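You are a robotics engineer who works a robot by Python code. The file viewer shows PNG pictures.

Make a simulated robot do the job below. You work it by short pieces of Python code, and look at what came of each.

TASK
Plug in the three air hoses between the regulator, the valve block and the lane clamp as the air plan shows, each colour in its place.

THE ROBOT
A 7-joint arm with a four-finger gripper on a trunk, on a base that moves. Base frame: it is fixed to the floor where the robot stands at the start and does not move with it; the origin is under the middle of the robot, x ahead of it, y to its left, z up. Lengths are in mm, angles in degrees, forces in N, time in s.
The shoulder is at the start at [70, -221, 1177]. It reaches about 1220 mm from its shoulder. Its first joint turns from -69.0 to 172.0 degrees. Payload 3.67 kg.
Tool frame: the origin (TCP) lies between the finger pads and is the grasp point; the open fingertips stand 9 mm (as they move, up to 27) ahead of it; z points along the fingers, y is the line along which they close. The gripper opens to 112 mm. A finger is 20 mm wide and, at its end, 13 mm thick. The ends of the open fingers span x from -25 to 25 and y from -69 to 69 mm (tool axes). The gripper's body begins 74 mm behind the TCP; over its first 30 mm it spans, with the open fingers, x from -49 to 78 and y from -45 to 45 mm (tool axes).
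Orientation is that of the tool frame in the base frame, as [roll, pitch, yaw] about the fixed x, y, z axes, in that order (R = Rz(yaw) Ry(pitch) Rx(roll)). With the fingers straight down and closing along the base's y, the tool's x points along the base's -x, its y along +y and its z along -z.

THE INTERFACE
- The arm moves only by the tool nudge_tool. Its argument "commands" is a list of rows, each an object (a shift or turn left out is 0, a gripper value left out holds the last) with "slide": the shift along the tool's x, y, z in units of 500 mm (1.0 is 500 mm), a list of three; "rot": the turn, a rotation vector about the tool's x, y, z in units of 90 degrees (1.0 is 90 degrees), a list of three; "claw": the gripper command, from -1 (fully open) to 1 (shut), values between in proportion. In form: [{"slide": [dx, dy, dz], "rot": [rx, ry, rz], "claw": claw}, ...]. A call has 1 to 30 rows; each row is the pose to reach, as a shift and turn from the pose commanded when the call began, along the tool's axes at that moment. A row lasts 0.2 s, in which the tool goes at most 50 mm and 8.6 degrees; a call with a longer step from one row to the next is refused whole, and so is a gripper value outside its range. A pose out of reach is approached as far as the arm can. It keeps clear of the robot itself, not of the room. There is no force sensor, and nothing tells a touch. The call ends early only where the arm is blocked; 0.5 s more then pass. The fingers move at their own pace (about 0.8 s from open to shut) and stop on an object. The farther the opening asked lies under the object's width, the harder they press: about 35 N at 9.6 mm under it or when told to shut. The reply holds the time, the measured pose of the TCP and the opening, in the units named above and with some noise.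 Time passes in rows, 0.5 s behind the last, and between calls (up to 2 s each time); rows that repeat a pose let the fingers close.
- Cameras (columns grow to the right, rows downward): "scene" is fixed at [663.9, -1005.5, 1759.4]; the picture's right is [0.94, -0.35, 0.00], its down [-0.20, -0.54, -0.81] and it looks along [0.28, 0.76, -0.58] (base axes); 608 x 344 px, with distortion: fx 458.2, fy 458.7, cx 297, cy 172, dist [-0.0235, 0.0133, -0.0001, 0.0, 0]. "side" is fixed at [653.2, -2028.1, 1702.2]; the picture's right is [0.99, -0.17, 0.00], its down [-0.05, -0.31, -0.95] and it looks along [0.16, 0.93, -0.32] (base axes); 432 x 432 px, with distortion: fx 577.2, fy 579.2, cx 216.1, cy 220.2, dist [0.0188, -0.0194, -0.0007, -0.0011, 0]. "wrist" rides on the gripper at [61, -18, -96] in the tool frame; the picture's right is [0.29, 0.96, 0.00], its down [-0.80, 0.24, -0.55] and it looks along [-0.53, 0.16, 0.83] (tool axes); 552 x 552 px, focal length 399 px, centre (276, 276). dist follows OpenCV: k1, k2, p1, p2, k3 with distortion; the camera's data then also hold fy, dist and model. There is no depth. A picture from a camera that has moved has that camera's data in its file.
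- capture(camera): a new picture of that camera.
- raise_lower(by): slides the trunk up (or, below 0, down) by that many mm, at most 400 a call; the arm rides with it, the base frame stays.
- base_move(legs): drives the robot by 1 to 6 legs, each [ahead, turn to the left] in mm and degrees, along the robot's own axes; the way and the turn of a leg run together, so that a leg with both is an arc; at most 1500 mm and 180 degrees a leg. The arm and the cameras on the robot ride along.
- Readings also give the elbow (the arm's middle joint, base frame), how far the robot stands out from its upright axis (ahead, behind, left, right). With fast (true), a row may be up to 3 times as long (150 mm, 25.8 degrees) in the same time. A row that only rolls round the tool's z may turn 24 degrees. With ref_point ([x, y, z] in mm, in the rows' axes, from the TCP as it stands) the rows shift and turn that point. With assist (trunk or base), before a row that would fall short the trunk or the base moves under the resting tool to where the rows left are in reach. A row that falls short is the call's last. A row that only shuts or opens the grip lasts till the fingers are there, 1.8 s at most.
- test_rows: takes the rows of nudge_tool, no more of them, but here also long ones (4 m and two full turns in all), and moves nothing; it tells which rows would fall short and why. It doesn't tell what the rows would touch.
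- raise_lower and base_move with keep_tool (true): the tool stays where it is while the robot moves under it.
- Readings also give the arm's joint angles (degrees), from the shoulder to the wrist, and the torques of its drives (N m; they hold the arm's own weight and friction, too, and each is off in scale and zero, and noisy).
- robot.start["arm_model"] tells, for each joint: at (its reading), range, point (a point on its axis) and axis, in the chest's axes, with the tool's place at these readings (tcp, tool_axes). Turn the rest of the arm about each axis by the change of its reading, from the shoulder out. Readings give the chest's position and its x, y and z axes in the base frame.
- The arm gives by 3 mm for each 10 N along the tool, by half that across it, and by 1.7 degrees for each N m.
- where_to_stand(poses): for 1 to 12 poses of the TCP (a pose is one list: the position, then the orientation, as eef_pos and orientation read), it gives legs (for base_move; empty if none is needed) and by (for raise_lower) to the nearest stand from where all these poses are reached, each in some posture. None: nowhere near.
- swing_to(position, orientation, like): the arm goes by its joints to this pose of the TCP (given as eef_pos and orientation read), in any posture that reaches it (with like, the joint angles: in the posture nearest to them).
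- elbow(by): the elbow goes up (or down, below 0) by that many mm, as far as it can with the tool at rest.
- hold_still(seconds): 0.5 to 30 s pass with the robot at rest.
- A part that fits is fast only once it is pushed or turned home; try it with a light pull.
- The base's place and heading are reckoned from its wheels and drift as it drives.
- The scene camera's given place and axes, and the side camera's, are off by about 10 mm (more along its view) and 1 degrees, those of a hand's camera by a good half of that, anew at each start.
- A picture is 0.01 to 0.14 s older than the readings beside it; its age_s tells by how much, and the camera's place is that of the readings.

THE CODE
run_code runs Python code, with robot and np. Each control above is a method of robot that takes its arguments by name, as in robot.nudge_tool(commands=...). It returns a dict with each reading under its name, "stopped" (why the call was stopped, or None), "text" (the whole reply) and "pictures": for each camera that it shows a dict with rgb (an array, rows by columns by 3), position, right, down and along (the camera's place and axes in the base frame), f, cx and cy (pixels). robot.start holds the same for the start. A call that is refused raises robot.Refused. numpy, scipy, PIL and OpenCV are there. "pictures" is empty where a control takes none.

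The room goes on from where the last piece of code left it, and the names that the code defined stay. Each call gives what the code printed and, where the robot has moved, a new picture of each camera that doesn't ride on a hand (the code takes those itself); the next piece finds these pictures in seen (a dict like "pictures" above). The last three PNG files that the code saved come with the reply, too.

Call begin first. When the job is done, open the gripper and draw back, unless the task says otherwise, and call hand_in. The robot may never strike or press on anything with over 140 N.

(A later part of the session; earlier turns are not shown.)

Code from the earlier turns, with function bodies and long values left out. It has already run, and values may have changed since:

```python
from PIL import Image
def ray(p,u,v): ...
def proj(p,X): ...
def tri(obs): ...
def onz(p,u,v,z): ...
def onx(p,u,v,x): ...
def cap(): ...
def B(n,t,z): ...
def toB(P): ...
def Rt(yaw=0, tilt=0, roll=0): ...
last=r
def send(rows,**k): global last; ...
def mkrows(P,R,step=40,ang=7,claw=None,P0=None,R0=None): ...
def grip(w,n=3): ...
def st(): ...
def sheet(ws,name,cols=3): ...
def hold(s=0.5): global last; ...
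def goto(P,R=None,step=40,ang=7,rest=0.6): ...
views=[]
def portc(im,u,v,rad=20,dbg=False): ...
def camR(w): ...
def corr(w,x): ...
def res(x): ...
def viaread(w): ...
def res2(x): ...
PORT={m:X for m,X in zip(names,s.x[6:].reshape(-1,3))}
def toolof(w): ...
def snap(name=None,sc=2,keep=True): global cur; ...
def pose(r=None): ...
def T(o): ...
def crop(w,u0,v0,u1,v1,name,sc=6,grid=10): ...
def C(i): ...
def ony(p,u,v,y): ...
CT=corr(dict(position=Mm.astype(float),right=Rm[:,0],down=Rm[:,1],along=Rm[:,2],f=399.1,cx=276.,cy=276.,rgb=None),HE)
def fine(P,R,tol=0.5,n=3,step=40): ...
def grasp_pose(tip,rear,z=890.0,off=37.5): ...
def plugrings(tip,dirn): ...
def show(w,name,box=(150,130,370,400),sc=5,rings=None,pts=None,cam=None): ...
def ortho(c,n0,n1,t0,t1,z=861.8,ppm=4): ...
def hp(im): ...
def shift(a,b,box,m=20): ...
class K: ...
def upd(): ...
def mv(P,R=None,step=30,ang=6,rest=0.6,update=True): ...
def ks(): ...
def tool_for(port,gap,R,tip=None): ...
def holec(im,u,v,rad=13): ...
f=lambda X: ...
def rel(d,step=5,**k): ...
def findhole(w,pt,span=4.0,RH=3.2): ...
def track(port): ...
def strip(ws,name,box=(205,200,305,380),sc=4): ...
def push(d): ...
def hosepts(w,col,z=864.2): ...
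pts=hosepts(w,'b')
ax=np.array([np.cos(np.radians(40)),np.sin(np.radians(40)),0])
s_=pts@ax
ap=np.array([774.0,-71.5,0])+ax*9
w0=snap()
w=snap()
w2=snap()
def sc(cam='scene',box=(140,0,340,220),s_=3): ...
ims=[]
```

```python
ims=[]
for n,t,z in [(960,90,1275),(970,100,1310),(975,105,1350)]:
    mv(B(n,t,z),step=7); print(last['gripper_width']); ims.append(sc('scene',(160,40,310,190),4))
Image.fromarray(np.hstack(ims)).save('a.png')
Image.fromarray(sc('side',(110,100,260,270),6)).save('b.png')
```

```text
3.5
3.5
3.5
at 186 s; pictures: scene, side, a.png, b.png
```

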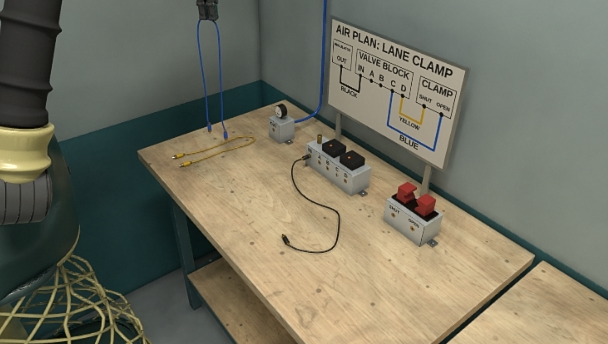

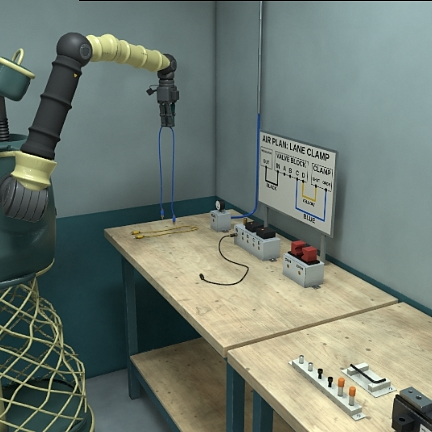

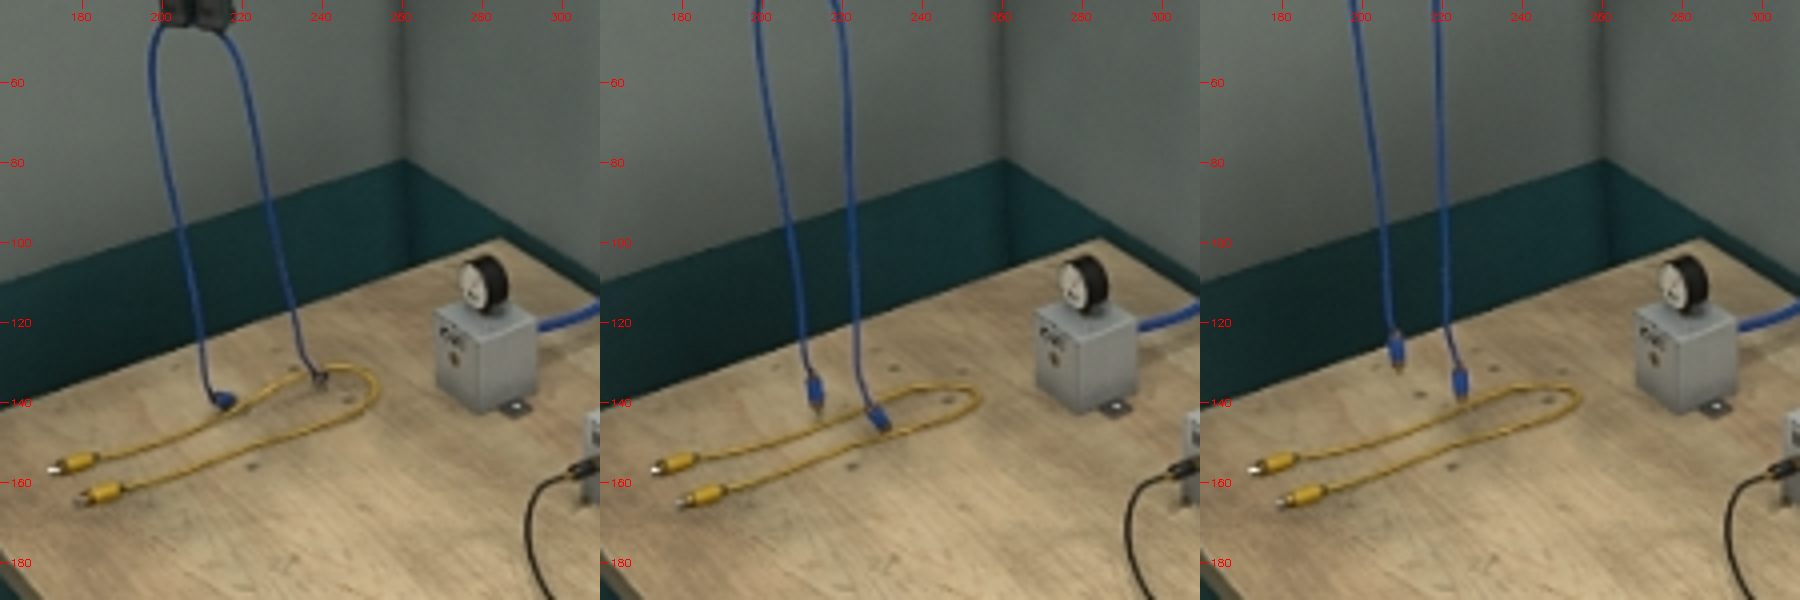

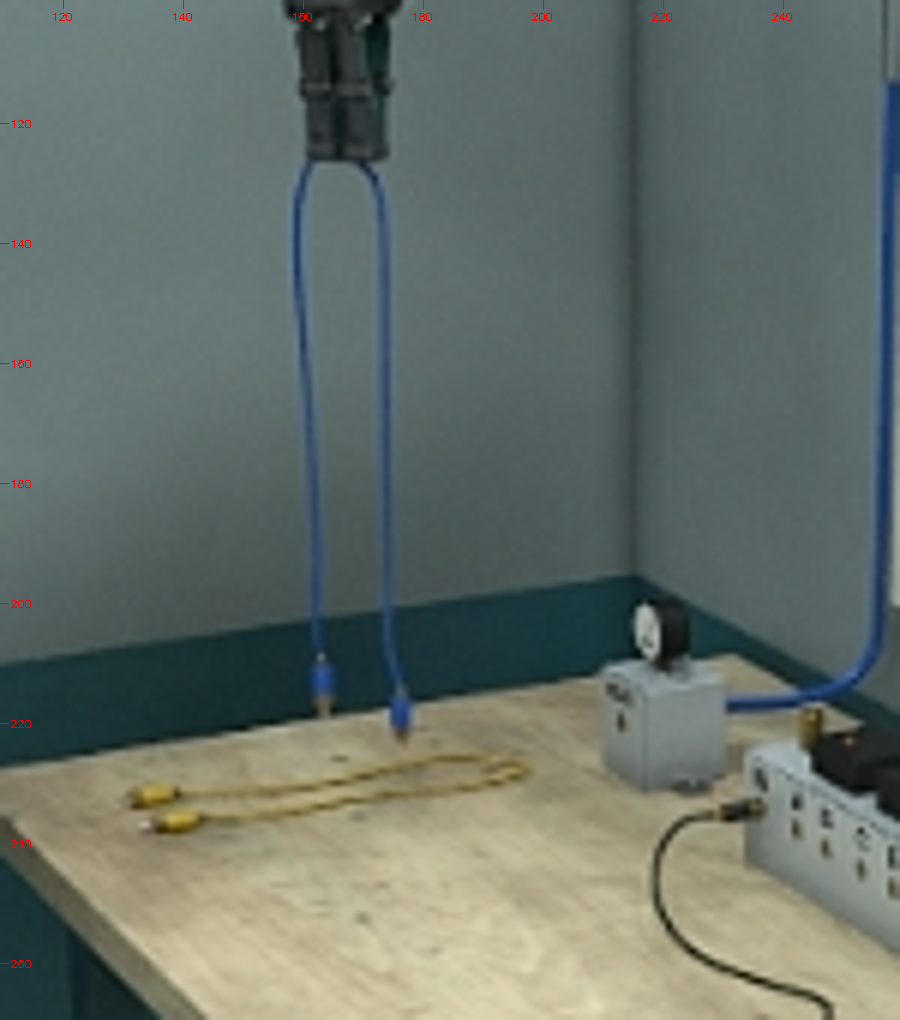

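```python
mv(B(960,80,1380),step=10)
mv(B(950,-300,1380),Rt(-70),step=20)
mv(B(1000,-680,1380),Rt(-90),step=20); ks(); print(last['joint angles'])
mv(B(1130,-735,1360),Rt(-90),step=12); hold(2); ks(); print(last['joint angles'])
Image.fromarray(sc('side',(170,100,370,340),4)).save('b.png')
```

```text
K [ 998.61 -680.13 1376.28] yaw -90.2 pitch -0.1 inn [-1.57 -0.14 -4.21] [0.27 0.11 0.25] w 3.5 tq [36.78, -26.72, 7.45, -16.22, 0.21, 0.5, 0.1]
[154.1, 28.7, -11.0, 57.7, -20.1, -89.6, 66.8]
K [1109.98 -726.83 1362.08] yaw -90.0 pitch -0.2 inn [-31.32  12.78   3.25] [-0.04  0.34 -0.02] w 3.5 tq [49.21, -17.02, 2.61, -16.08, 0.25, 0.41, 0.07]
[122.7, 29.8, -4.6, 8.4, -12.1, -109.8, 57.8]
at 211 s; pictures: scene, side, b.png
```

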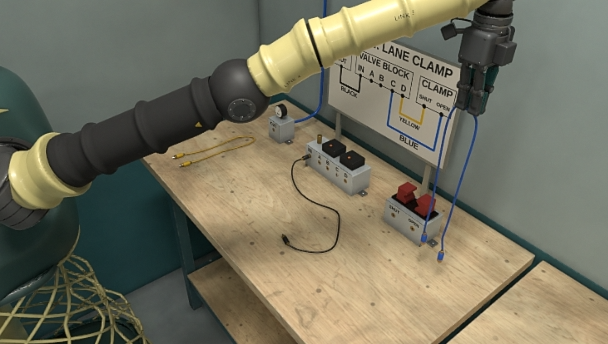

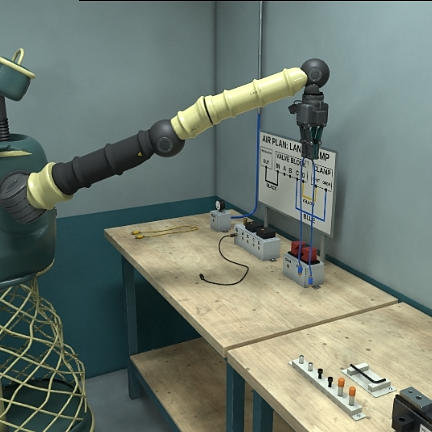

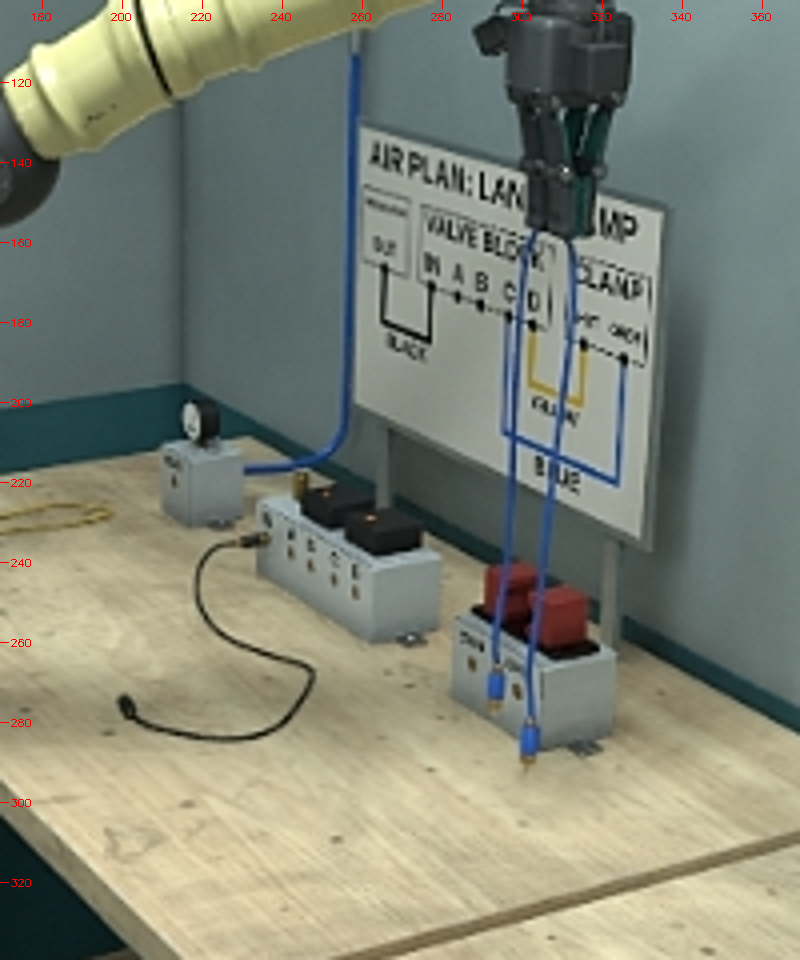

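```python
print(K.text)
def resync(): K.v=100;K.vr=10;upd()
resync()
mv(B(1090,-725,1335),Rt(-90),step=8); resync(); ks()
ims=[sc('side',(170,130,370,360),3)]
for n,t,z in [(1050,-722,1295),(980,-715,1240),(890,-710,1130)]:
    mv(B(n,t,z),Rt(-90),step=10); ims.append(sc('side',(170,130,370,360),3))
ks()
Image.fromarray(np.hstack(ims[1:])).save('b.png')
```

```text
time: 206.5
eef_pos: [1255.6, -389.5, 1364.2]
orientation: [179.9, -0.2, 105.9]
gripper_width: 3.5
joint angles: [122.7, 29.8, -4.6, 8.3, -12.1, -109.9, 57.8]
joint torques: [48.57, -16.75, 2.48, -15.58, 0.16, 0.43, 0.03]
elbow: [834.5, -259.7, 1389.9]
out of reach, approached as far as the arm can: row 10 (row 10: the arm is stretched; short by 10.0 mm and 0.0 degrees)
joints allow a turn about the tool's z of: [110.0, -230.0]
trunk travel left (down, up): [-625.0, 215.0]
robot x, y, heading: [249.2, 74.4, 16.0]
stands out: [899.0, 280.0, 300.0, 787.0]
chest position: [252.3, 74.6, 1178.0]
chest axes: [[0.961, 0.2764, -0.0002], [-0.2764, 0.961, 0.0005], [0.0003, -0.0005, 1.0]]
K [1090.27 -725.8  1332.98] yaw -89.9 pitch 0.0 inn [ 0.13 -0.39 -1.03] [-0.05 -0.02 -0.03] w 3.5 tq [46.08, -21.96, 4.48, -16.5, 0.21, 0.53, 0.07]
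K [ 889.93 -709.99 1131.23] yaw -90.0 pitch -0.0 inn [-0.12  0.02  2.14] [-0.15  0.01 -0.01] w 3.5 tq [29.1, -32.26, 9.96, -14.5, 0.27, 0.41, 0.09]
at 229 s; pictures: scene, side, b.png
```

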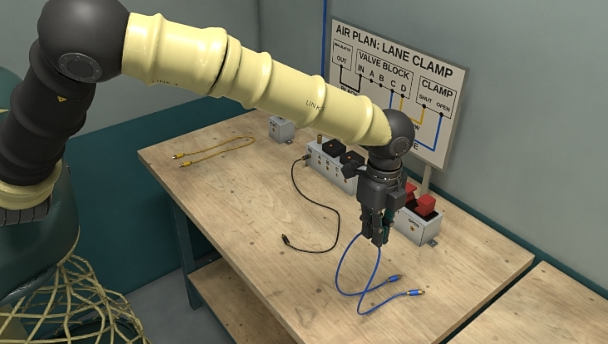

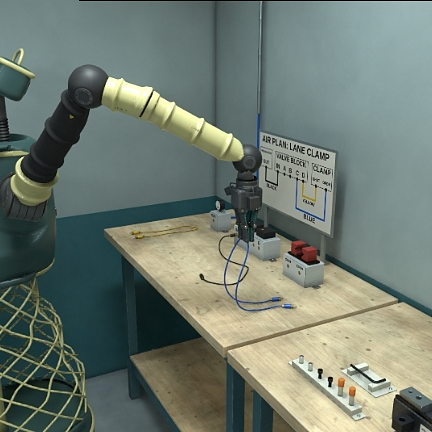

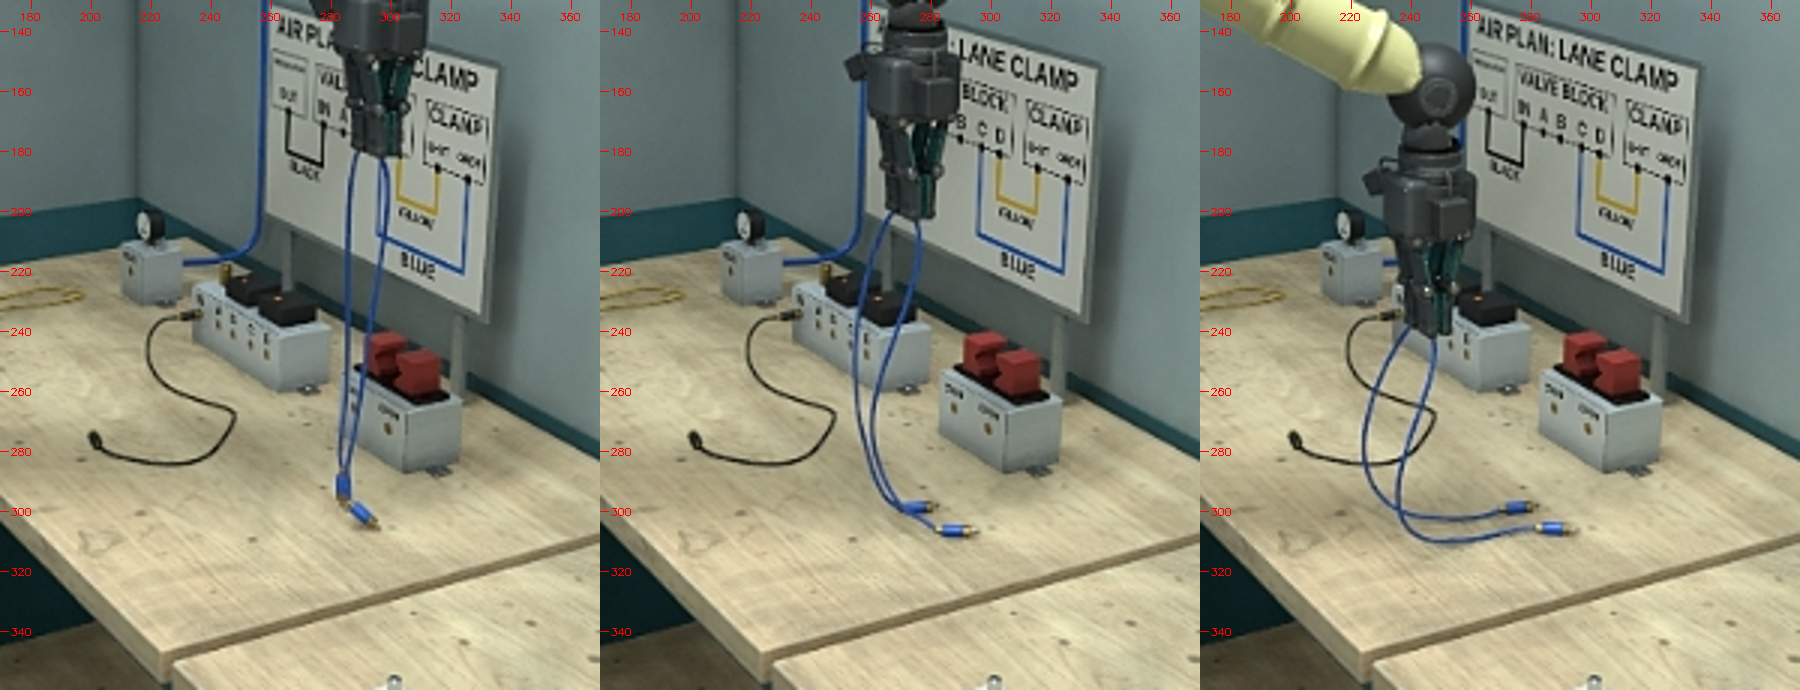

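```python
ims=[]
for n,t,z,y in [(815,-680,1030,-95),(780,-630,950,-105),(770,-595,897,-115)]:
    mv(B(n,t,z),Rt(y),step=10); ims.append(sc('side',(170,200,370,360),3))
ks(); print(last['joint angles'])
w0=snap()
grip(12,3); grip(36,4); hold(); mv(K.P+[0,0,70],step=15); w=snap()
Image.fromarray(np.hstack(ims)).save('b.png'); sheet([w0,w],'a.png',2)
```

```text
K [ 769.9  -595.55  897.05] yaw -114.9 pitch -0.1 inn [-0.21 -1.16  0.11] [ 0.1   0.14 -0.17] w 3.5 tq [28.67, -24.26, 4.12, -8.48, 0.2, 0.44, 0.12]
[151.1, 30.2, -30.8, 117.9, -19.3, -23.0, 91.2]
at 244 s; pictures: scene, side, b.png, a.png
```

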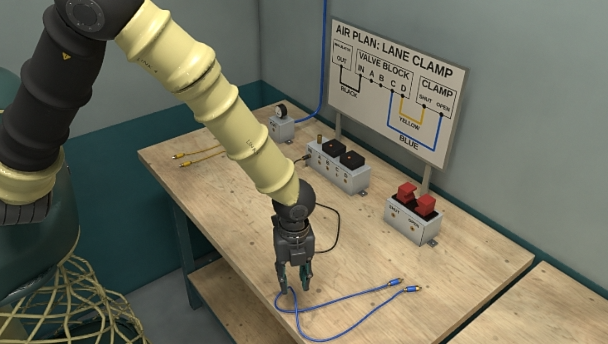

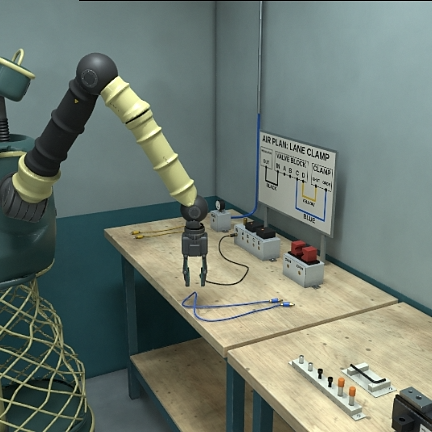

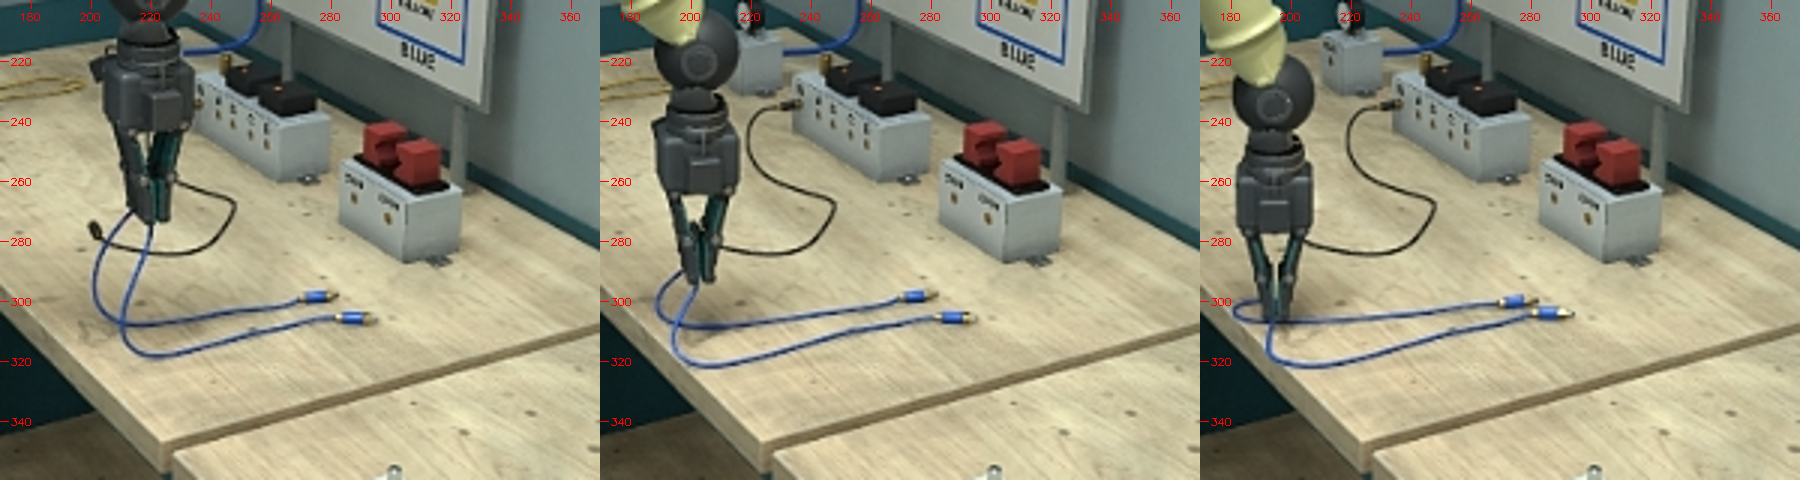

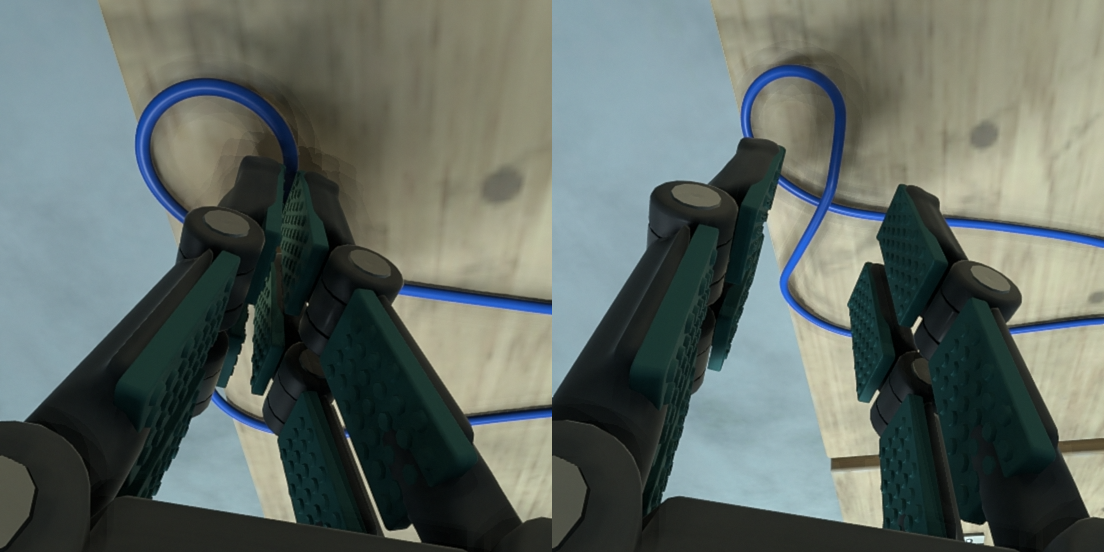

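```python
mv(B(820,-520,990),Rt(-20),ang=7); 
mv(B(888,-425,925),Rt(82),ang=7); ks(); print(last['joint angles'])
w=snap(); show(w,'a.png',(190,140,350,340),6)
```

```text
K [ 885.19 -423.51  924.27] yaw 81.9 pitch 0.1 inn [-2.98  1.58 -0.77] [-0.14 -0.08  0.07] w 35.5 tq [32.81, -22.91, 15.22, -6.13, 0.24, 0.39, 0.07]
[145.6, 50.7, 10.8, 116.0, -68.9, -51.8, -47.3]
at 252 s; pictures: scene, side, a.png
```

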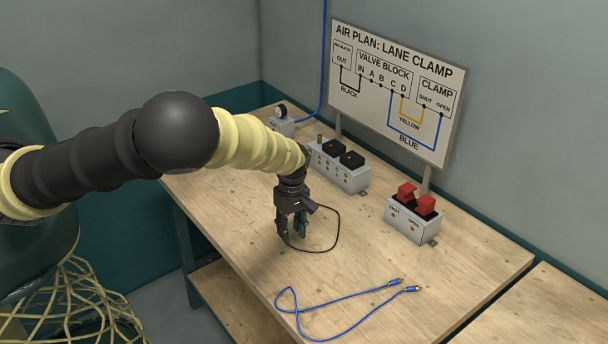

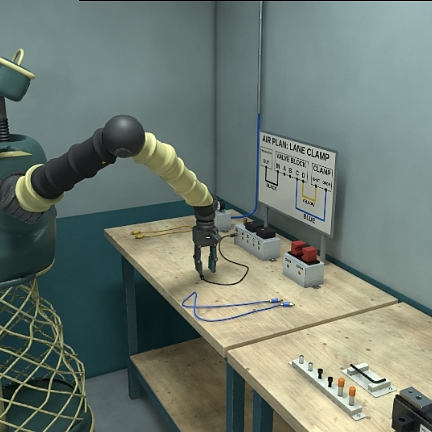

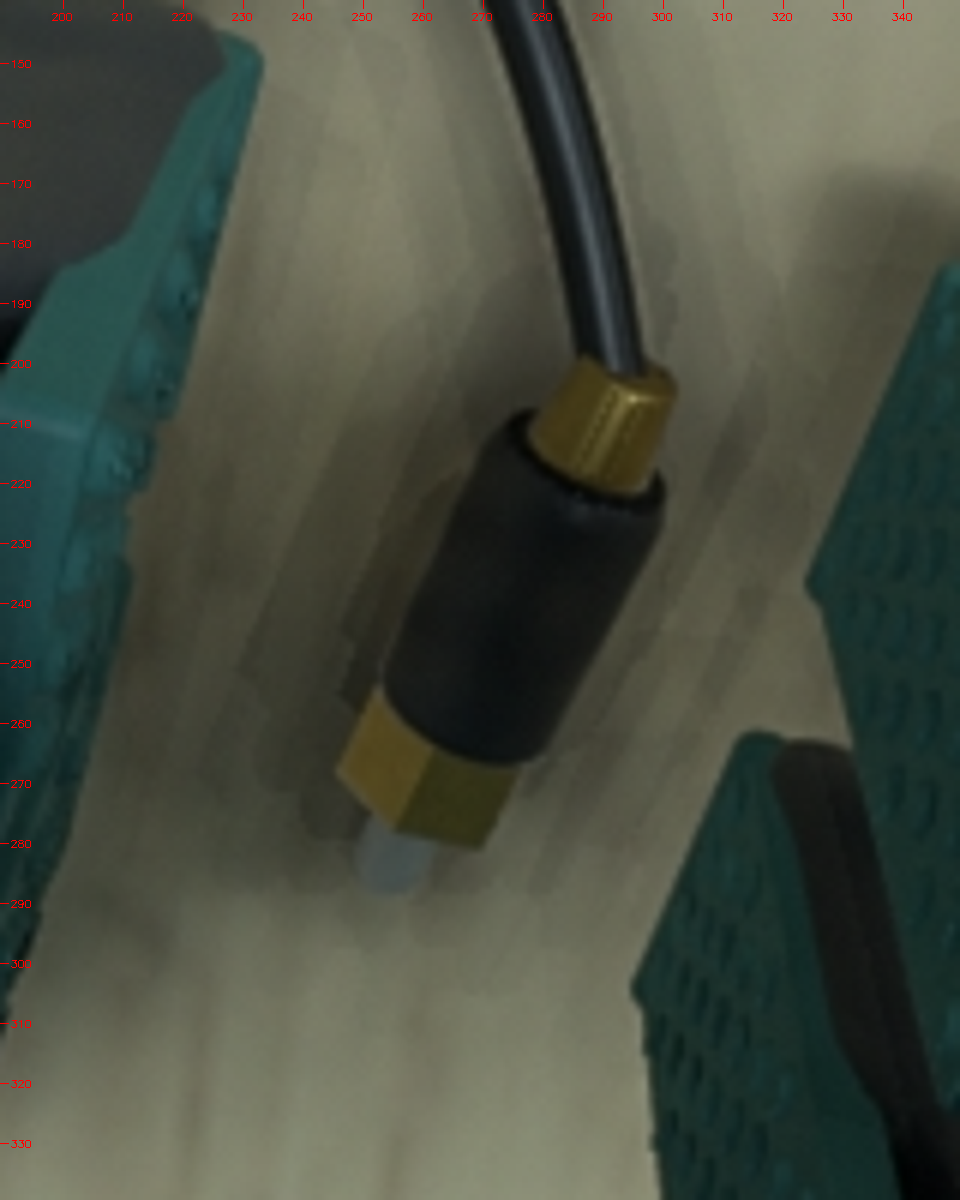

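```python
def plug_from(w,tipuv,rearuv,z=868.4):
    c=w['c']; t=onz(c,*tipuv,z); r_=onz(c,*rearuv,z); L=np.linalg.norm(t-r_); d=(t-r_)/L; m=(t+r_)/2
    # express through the filtered pose
    f=lambda X:K.P+K.R@(w['R'].T@(X-w['P']))
    t,r_=f(m+d*22.75),f(m-d*22.75); print('len %.1f'%L,toB(t),toB(r_)); return t,r_
def descend(t,r_,z=889.6):
    Pg,Rg,yw=grasp_pose(t,r_,z=z,off=37.0); print('yaw',yw)
    mv(Pg+[0,0,20],Rg,step=15); mv(Pg+[0,0,4],Rg,step=10); mv(Pg,Rg,step=5); ks()
    return snap()
def close():
    grip(18,2); grip(12,2); grip(0,4); hold(); print('w',last['gripper_width']); return snap()
t,r_=plug_from(w,(254,286),(293.5,201.5))
w0=descend(t,r_)
TIP=np.array([-36.5,0,868.4-K.P[2]]); TIP[2]=abs(TIP[2]); print(TIP)
strip([w0],'a.png',(190,150,350,350),5)
```

```text
len 45.2 [ 885.85 -380.26  868.44] [ 875.65 -424.6   868.44]
yaw 77.04420801709492
K [ 877.64 -416.56  889.49] yaw 77.0 pitch 0.1 inn [ 0.3  -0.84 -0.41] [-0.31 -0.17  0.1 ] w 35.5 tq [32.75, -21.51, 14.57, -5.61, 0.15, 0.41, 0.06]
[-36.5    0.    21.09]
at 256 s; pictures: scene, side, a.png
```

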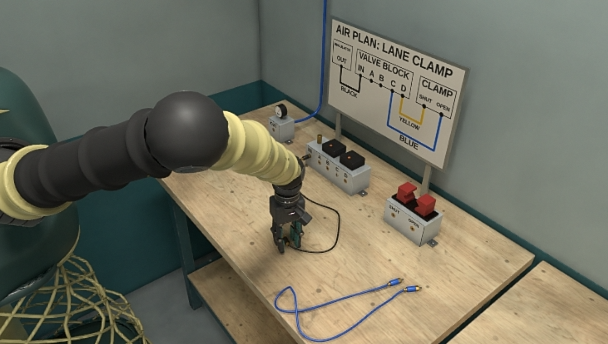

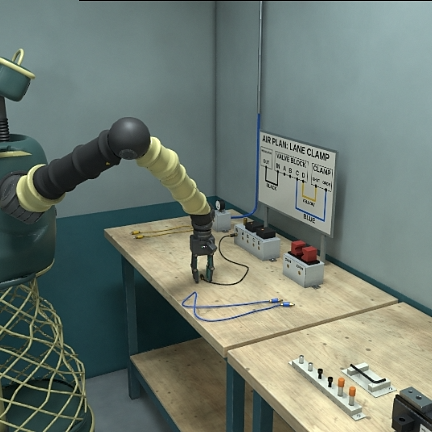

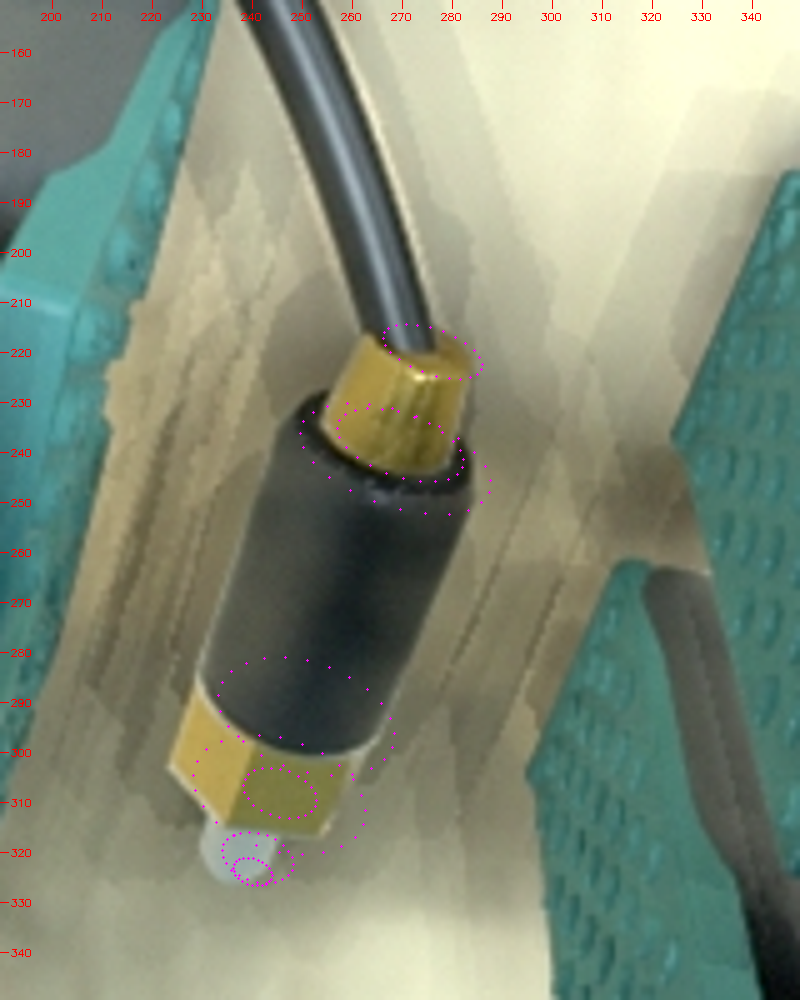

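```python
w1=close()
mv(K.P+[0,0,45],step=15); w2=snap()
mv(B(900,-200,945),Rt(70),step=20)
mv(B(990,0,945),Rt(25),step=20); 
FY=0.4
mv(tool_for(PORT['OUT'],35,Rt(FY)),Rt(FY),step=20); ks(); print(last['joint angles']); w3=snap()
strip([w1,w2,w3],'a.png',(200,190,310,400),5)
```

```text
w 13.7
K [1082.04   45.09  927.22] yaw 0.5 pitch -0.2 inn [-0.8  -2.42 -1.66] [ 0.23  0.28 -0.2 ] w 13.8 tq [51.06, 7.31, 9.31, -12.42, 0.25, 0.41, 0.01]
[124.1, -1.4, 29.2, 83.6, -31.8, -48.8, 40.2]
at 270 s; pictures: scene, side, a.png
```

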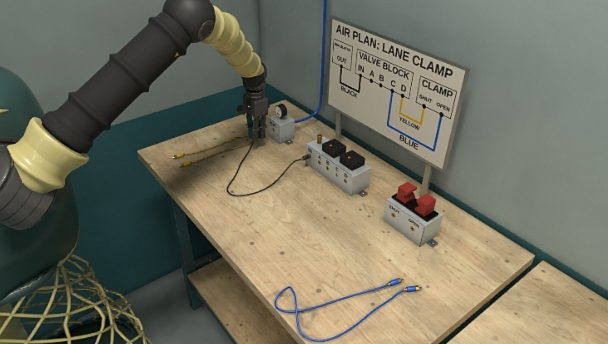

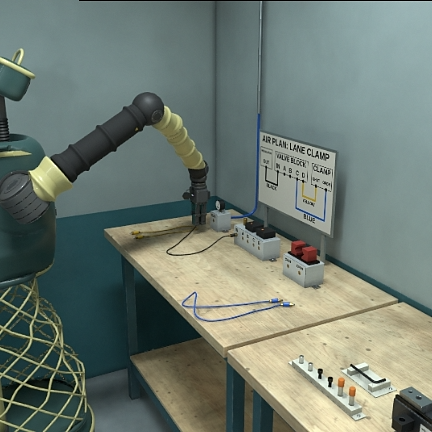

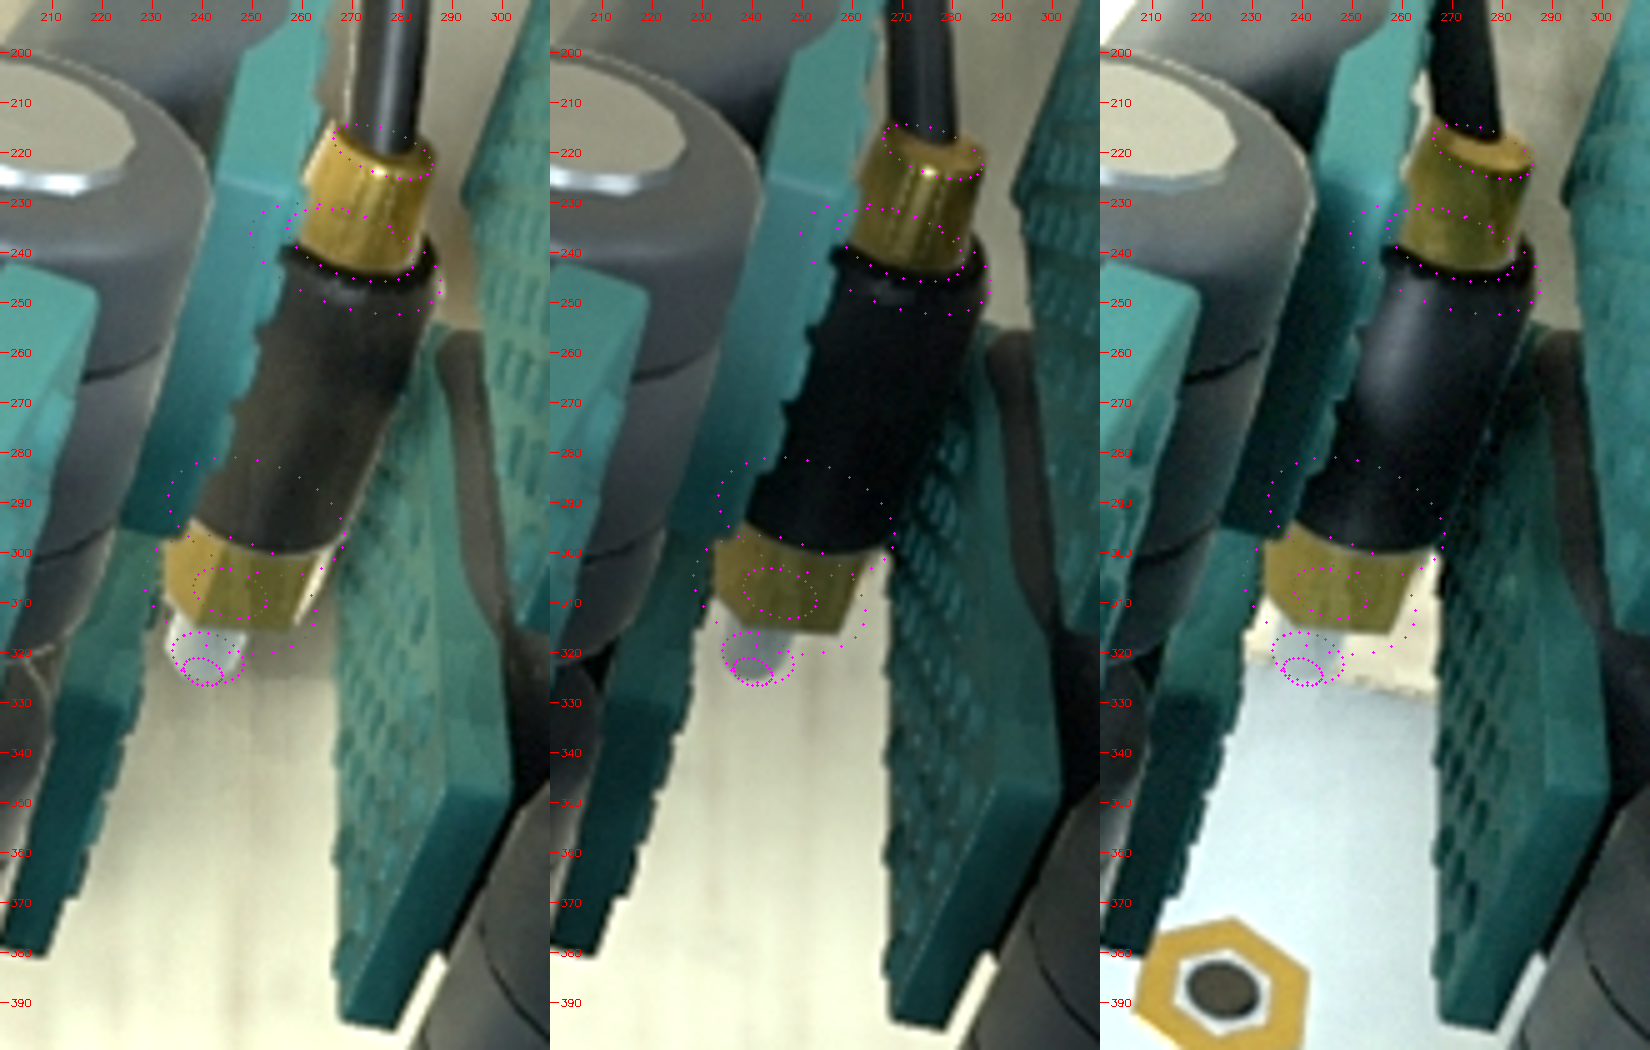

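```python
TIP=np.array([-35.7,-0.1,21.1])
def track2(port):
    w=snap(); pt=K.R.T@(port-K.P); X,sc_=findhole(w,pt)
    o=CT['position']; d=(X-o)/np.linalg.norm(X-o); Y=o+d*((pt-o)@d)
    print('K',pt-TIP,'raw',w['R'].T@(port-w['P'])-TIP,'fused',Y-TIP,'score %.2f'%sc_,'tq',last['joint torques'][3:6])
    return Y-TIP,sc_
def approach(port,gaps=(26,19,13,9,6)):
    e,s_=track2(port)
    for g in gaps:
        if s_<0.3: print('hole not sure'); return None
        gain=0.8 if g>8 else 0.6
        rel((e[0]+g,e[1]*gain,e[2]*gain)); e,s_=track2(port)
    return e
e=approach(PORT['OUT']); ks()
strip([views[-1]],'a.png',(200,270,300,390),7)
```

```text
K [-36.43   1.67  -1.4 ] raw [-36.72   2.34  -2.04] fused [-36.24   2.58  -1.32] score 0.60 tq [-12.42, 0.25, 0.41]
K [-26.89  -0.7   -1.08] raw [-27.84  -1.11  -2.08] fused [-26.88  -0.6   -1.09] score 0.60 tq [-12.79, 0.28, 0.47]
K [-18.74  -0.46  -0.84] raw [-18.16  -0.99  -2.2 ] fused [-18.33  -0.11  -0.46] score 0.60 tq [-12.78, 0.21, 0.49]
K [-13.22  -0.36  -0.09] raw [-12.65  -0.31   1.01] fused [-12.7   -0.29   0.41] score 0.60 tq [-12.67, 0.29, 0.38]
K [-9.35 -0.24 -0.42] raw [-8.78 -0.63 -0.43] fused [-8.49 -0.13  0.37] score 0.60 tq [-12.95, 0.19, 0.49]
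K [-6.45 -0.02 -0.72] raw [-4.88  0.53 -1.02] fused [-5.33  0.32  0.25] score 0.59 tq [-13.01, 0.25, 0.42]
K [1112.01   47.12  927.82] yaw 0.5 pitch -0.2 inn [ 1.99 -0.63 -0.38] [ 0.14  0.01 -0.01] w 13.8 tq [52.65, 6.48, 9.57, -13.01, 0.25, 0.42, 0.09]
at 278 s; pictures: scene, side, a.png
```

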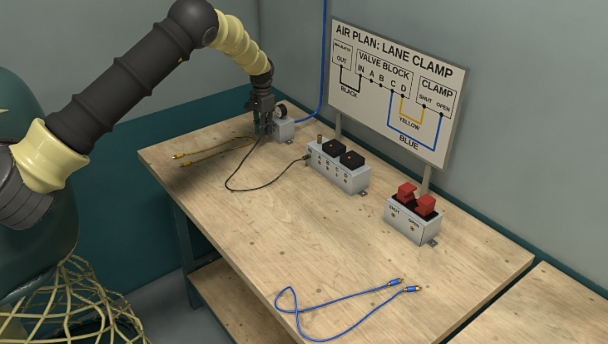

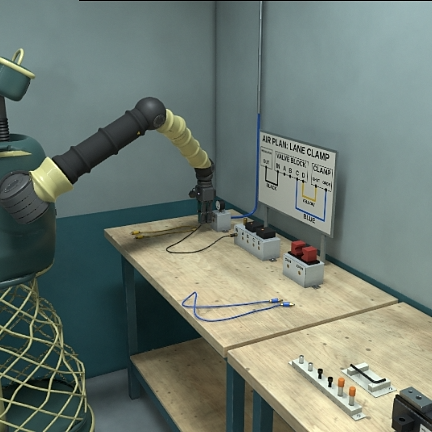

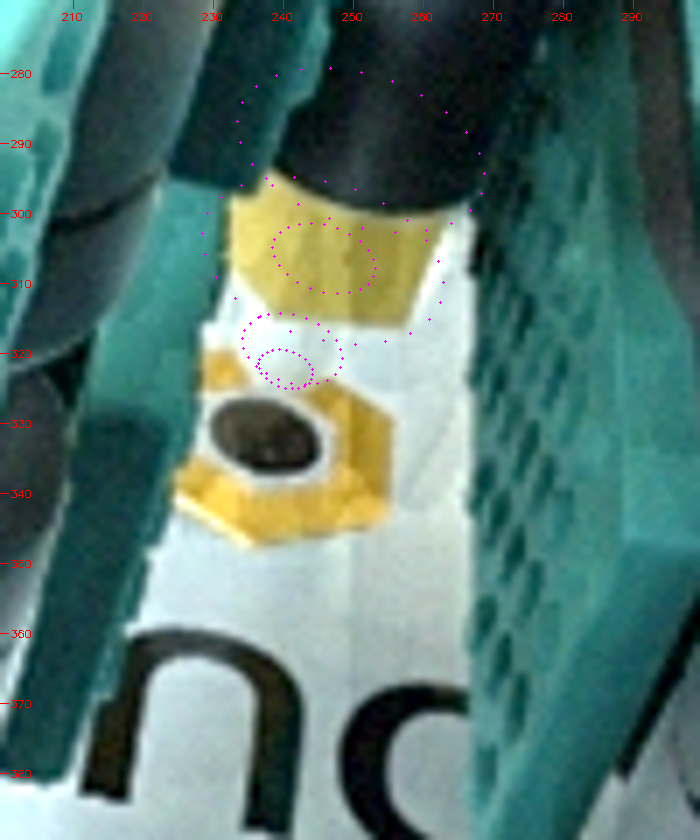

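```python
def insert(e,n=7,first=True,lim=4.2):
    ws=[]
    if first: ws.append(push((e[0]+1.5,0,0)))
    for i in range(n):
        ws.append(push((-2,0,0)))
        if last['joint torques'][5]>lim: break
    return ws
ws=insert(e,4)
strip(ws,'a.png',(210,200,295,380),4)
```

```text
cmd [1115.85   47.15  927.81] meas [1116.56   46.57  929.26] w 13.8 tq [52.56, 6.47, 9.29, -13.07, 0.2, 0.5, 0.1]
cmd [1117.85   47.17  927.8 ] meas [1118.41   46.52  928.12] w 13.8 tq [53.2, 7.31, 9.5, -13.07, 0.2, 0.41, 0.07]
cmd [1119.85   47.19  927.79] meas [1118.73   48.07  926.58] w 13.8 tq [53.92, 8.93, 8.03, -14.19, -0.23, 0.36, 0.16]
cmd [1121.85   47.21  927.79] meas [1121.18   47.46  927.86] w 13.8 tq [56.07, 8.87, 7.93, -15.97, -0.6, 1.09, 0.16]
cmd [1123.85   47.23  927.78] meas [1121.97   47.35  928.3 ] w 13.8 tq [56.76, 8.88, 8.0, -16.78, -0.71, 1.45, 0.13]
at 283 s; pictures: scene, side, a.png
```

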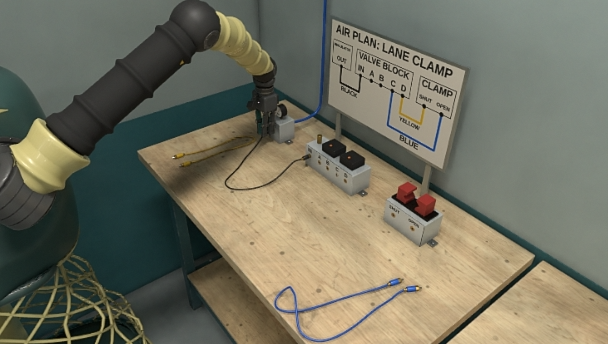

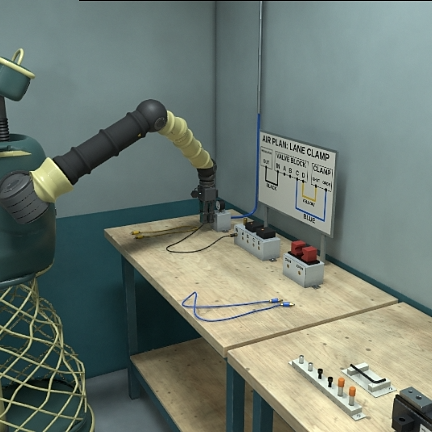

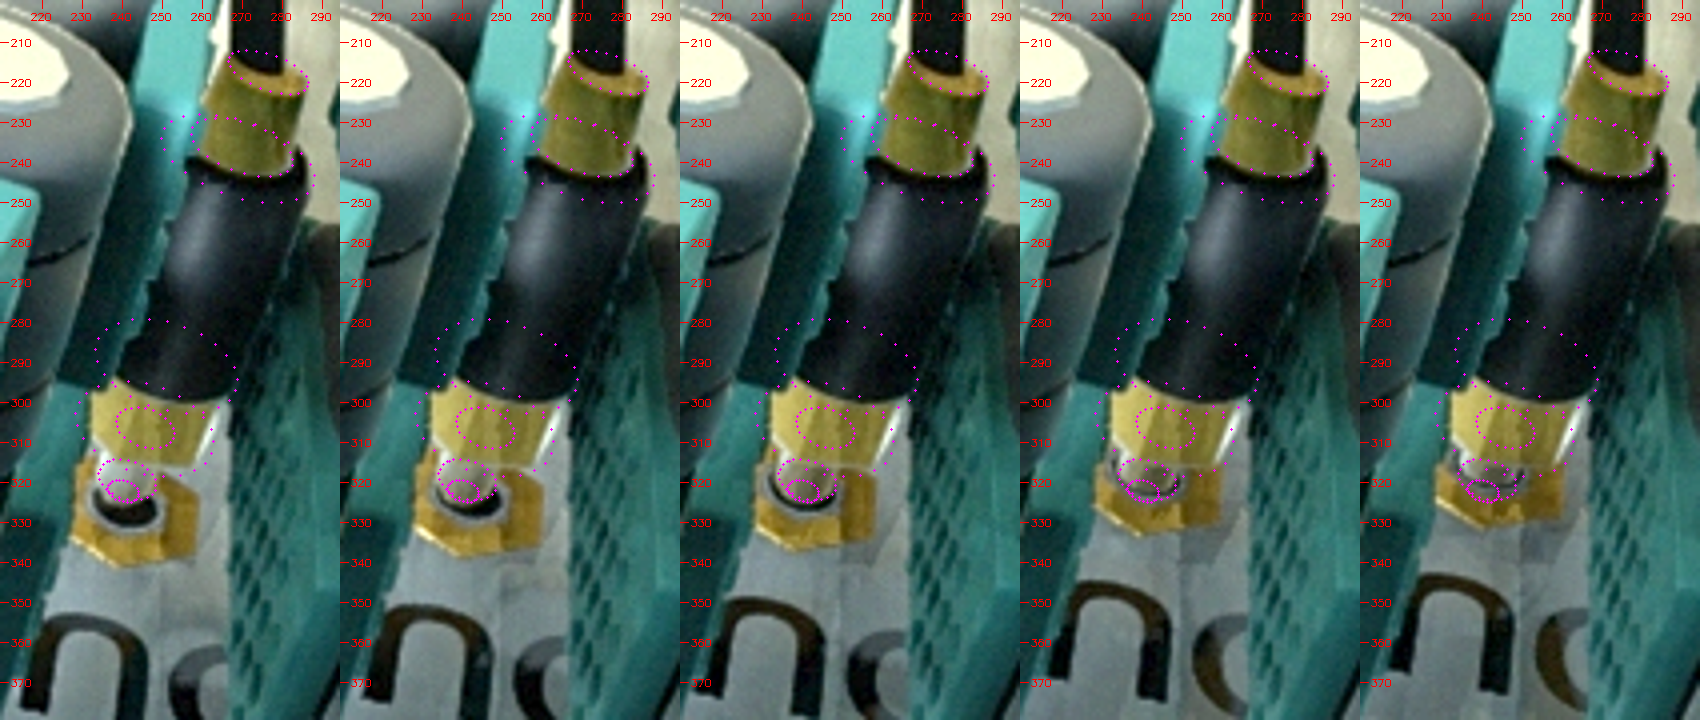

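```python
push((0,0.4,0.3))
ws=insert(e,6,False,4.4)
strip(ws[-5:],'a.png',(210,200,295,380),4)
```

```text
cmd [1123.84   47.62  927.48] meas [1121.97   47.34  928.3 ] w 13.8 tq [56.68, 8.82, 8.03, -16.8, -0.78, 1.44, 0.1]
cmd [1125.84   47.64  927.47] meas [1122.66   47.73  927.63] w 13.8 tq [57.0, 10.53, 7.0, -18.05, -1.08, 1.75, 0.13]
cmd [1127.84   47.66  927.46] meas [1123.38   48.14  928.63] w 13.8 tq [57.58, 10.38, 6.54, -19.89, -1.47, 2.55, 0.13]
cmd [1129.84   47.68  927.45] meas [1127.73   48.15  928.24] w 13.8 tq [56.75, 9.88, 7.27, -18.72, -1.18, 2.09, 0.15]
cmd [1131.84   47.7   927.45] meas [1128.24   48.56  928.12] w 13.8 tq [57.46, 10.31, 7.02, -19.59, -1.46, 2.54, 0.15]
cmd [1133.84   47.72  927.44] meas [1127.51   47.94  927.74] w 13.8 tq [58.91, 10.55, 7.99, -22.69, -1.82, 4.07, 0.07]
cmd [1135.84   47.74  927.43] meas [1127.98   48.31  927.  ] w 13.8 tq [59.66, 11.47, 6.14, -25.24, -2.58, 5.35, 0.09]
at 290 s; pictures: scene, side, a.png
```

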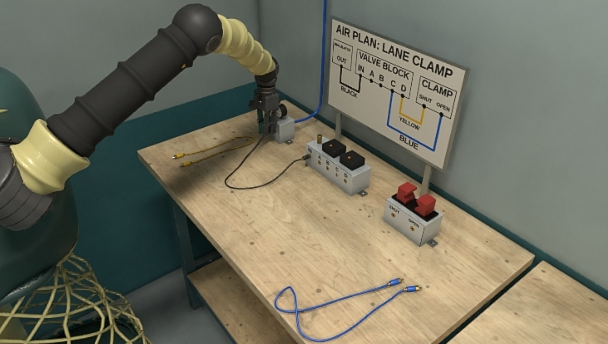

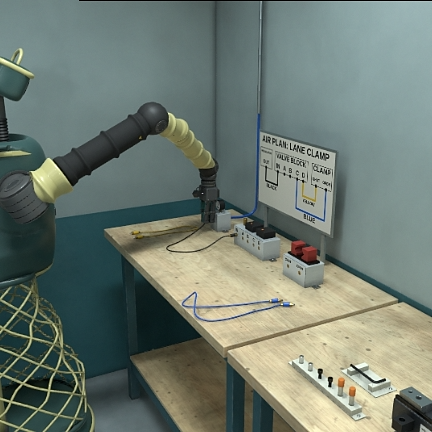

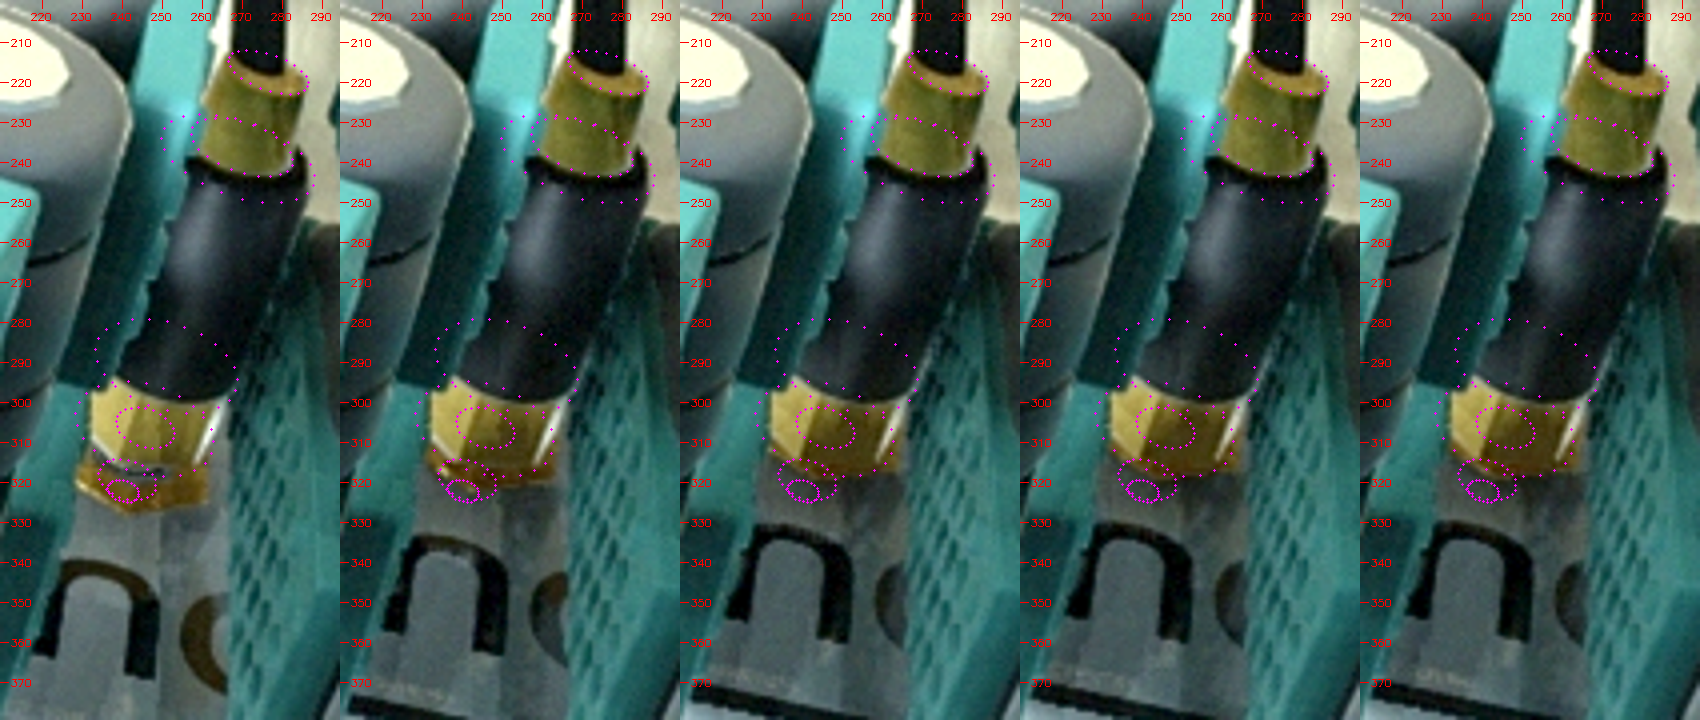

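```python
def pulltest():
    ws=[push((6.5,0,0))]
    for i in range(5):
        ws.append(push((1.2,0,0)))
        if last['joint torques'][5]<-0.7: break
    return ws
ws=pulltest()
strip(ws[-5:],'a.png',(210,200,295,380),4)
```

```text
cmd [1129.34   47.68  927.46] meas [1128.01   48.52  927.93] w 13.8 tq [55.4, 8.98, 8.42, -16.3, -0.55, 0.99, 0.09]
cmd [1128.14   47.66  927.46] meas [1126.96   48.61  927.2 ] w 13.8 tq [55.32, 8.01, 8.87, -14.89, -0.11, 0.43, 0.05]
cmd [1126.94   47.65  927.46] meas [1126.96   48.47  927.18] w 13.8 tq [55.19, 8.12, 8.31, -13.54, -0.08, -0.08, 0.04]
cmd [1125.74   47.64  927.47] meas [1127.4    47.96  927.37] w 13.8 tq [54.76, 6.99, 9.09, -12.33, 0.22, -0.3, 0.15]
cmd [1124.54   47.63  927.47] meas [1128.8   48.1  927.4] w 13.8 tq [54.12, 7.12, 9.18, -11.16, 0.55, -1.23, 0.2]
at 295 s; pictures: scene, side, a.png
```

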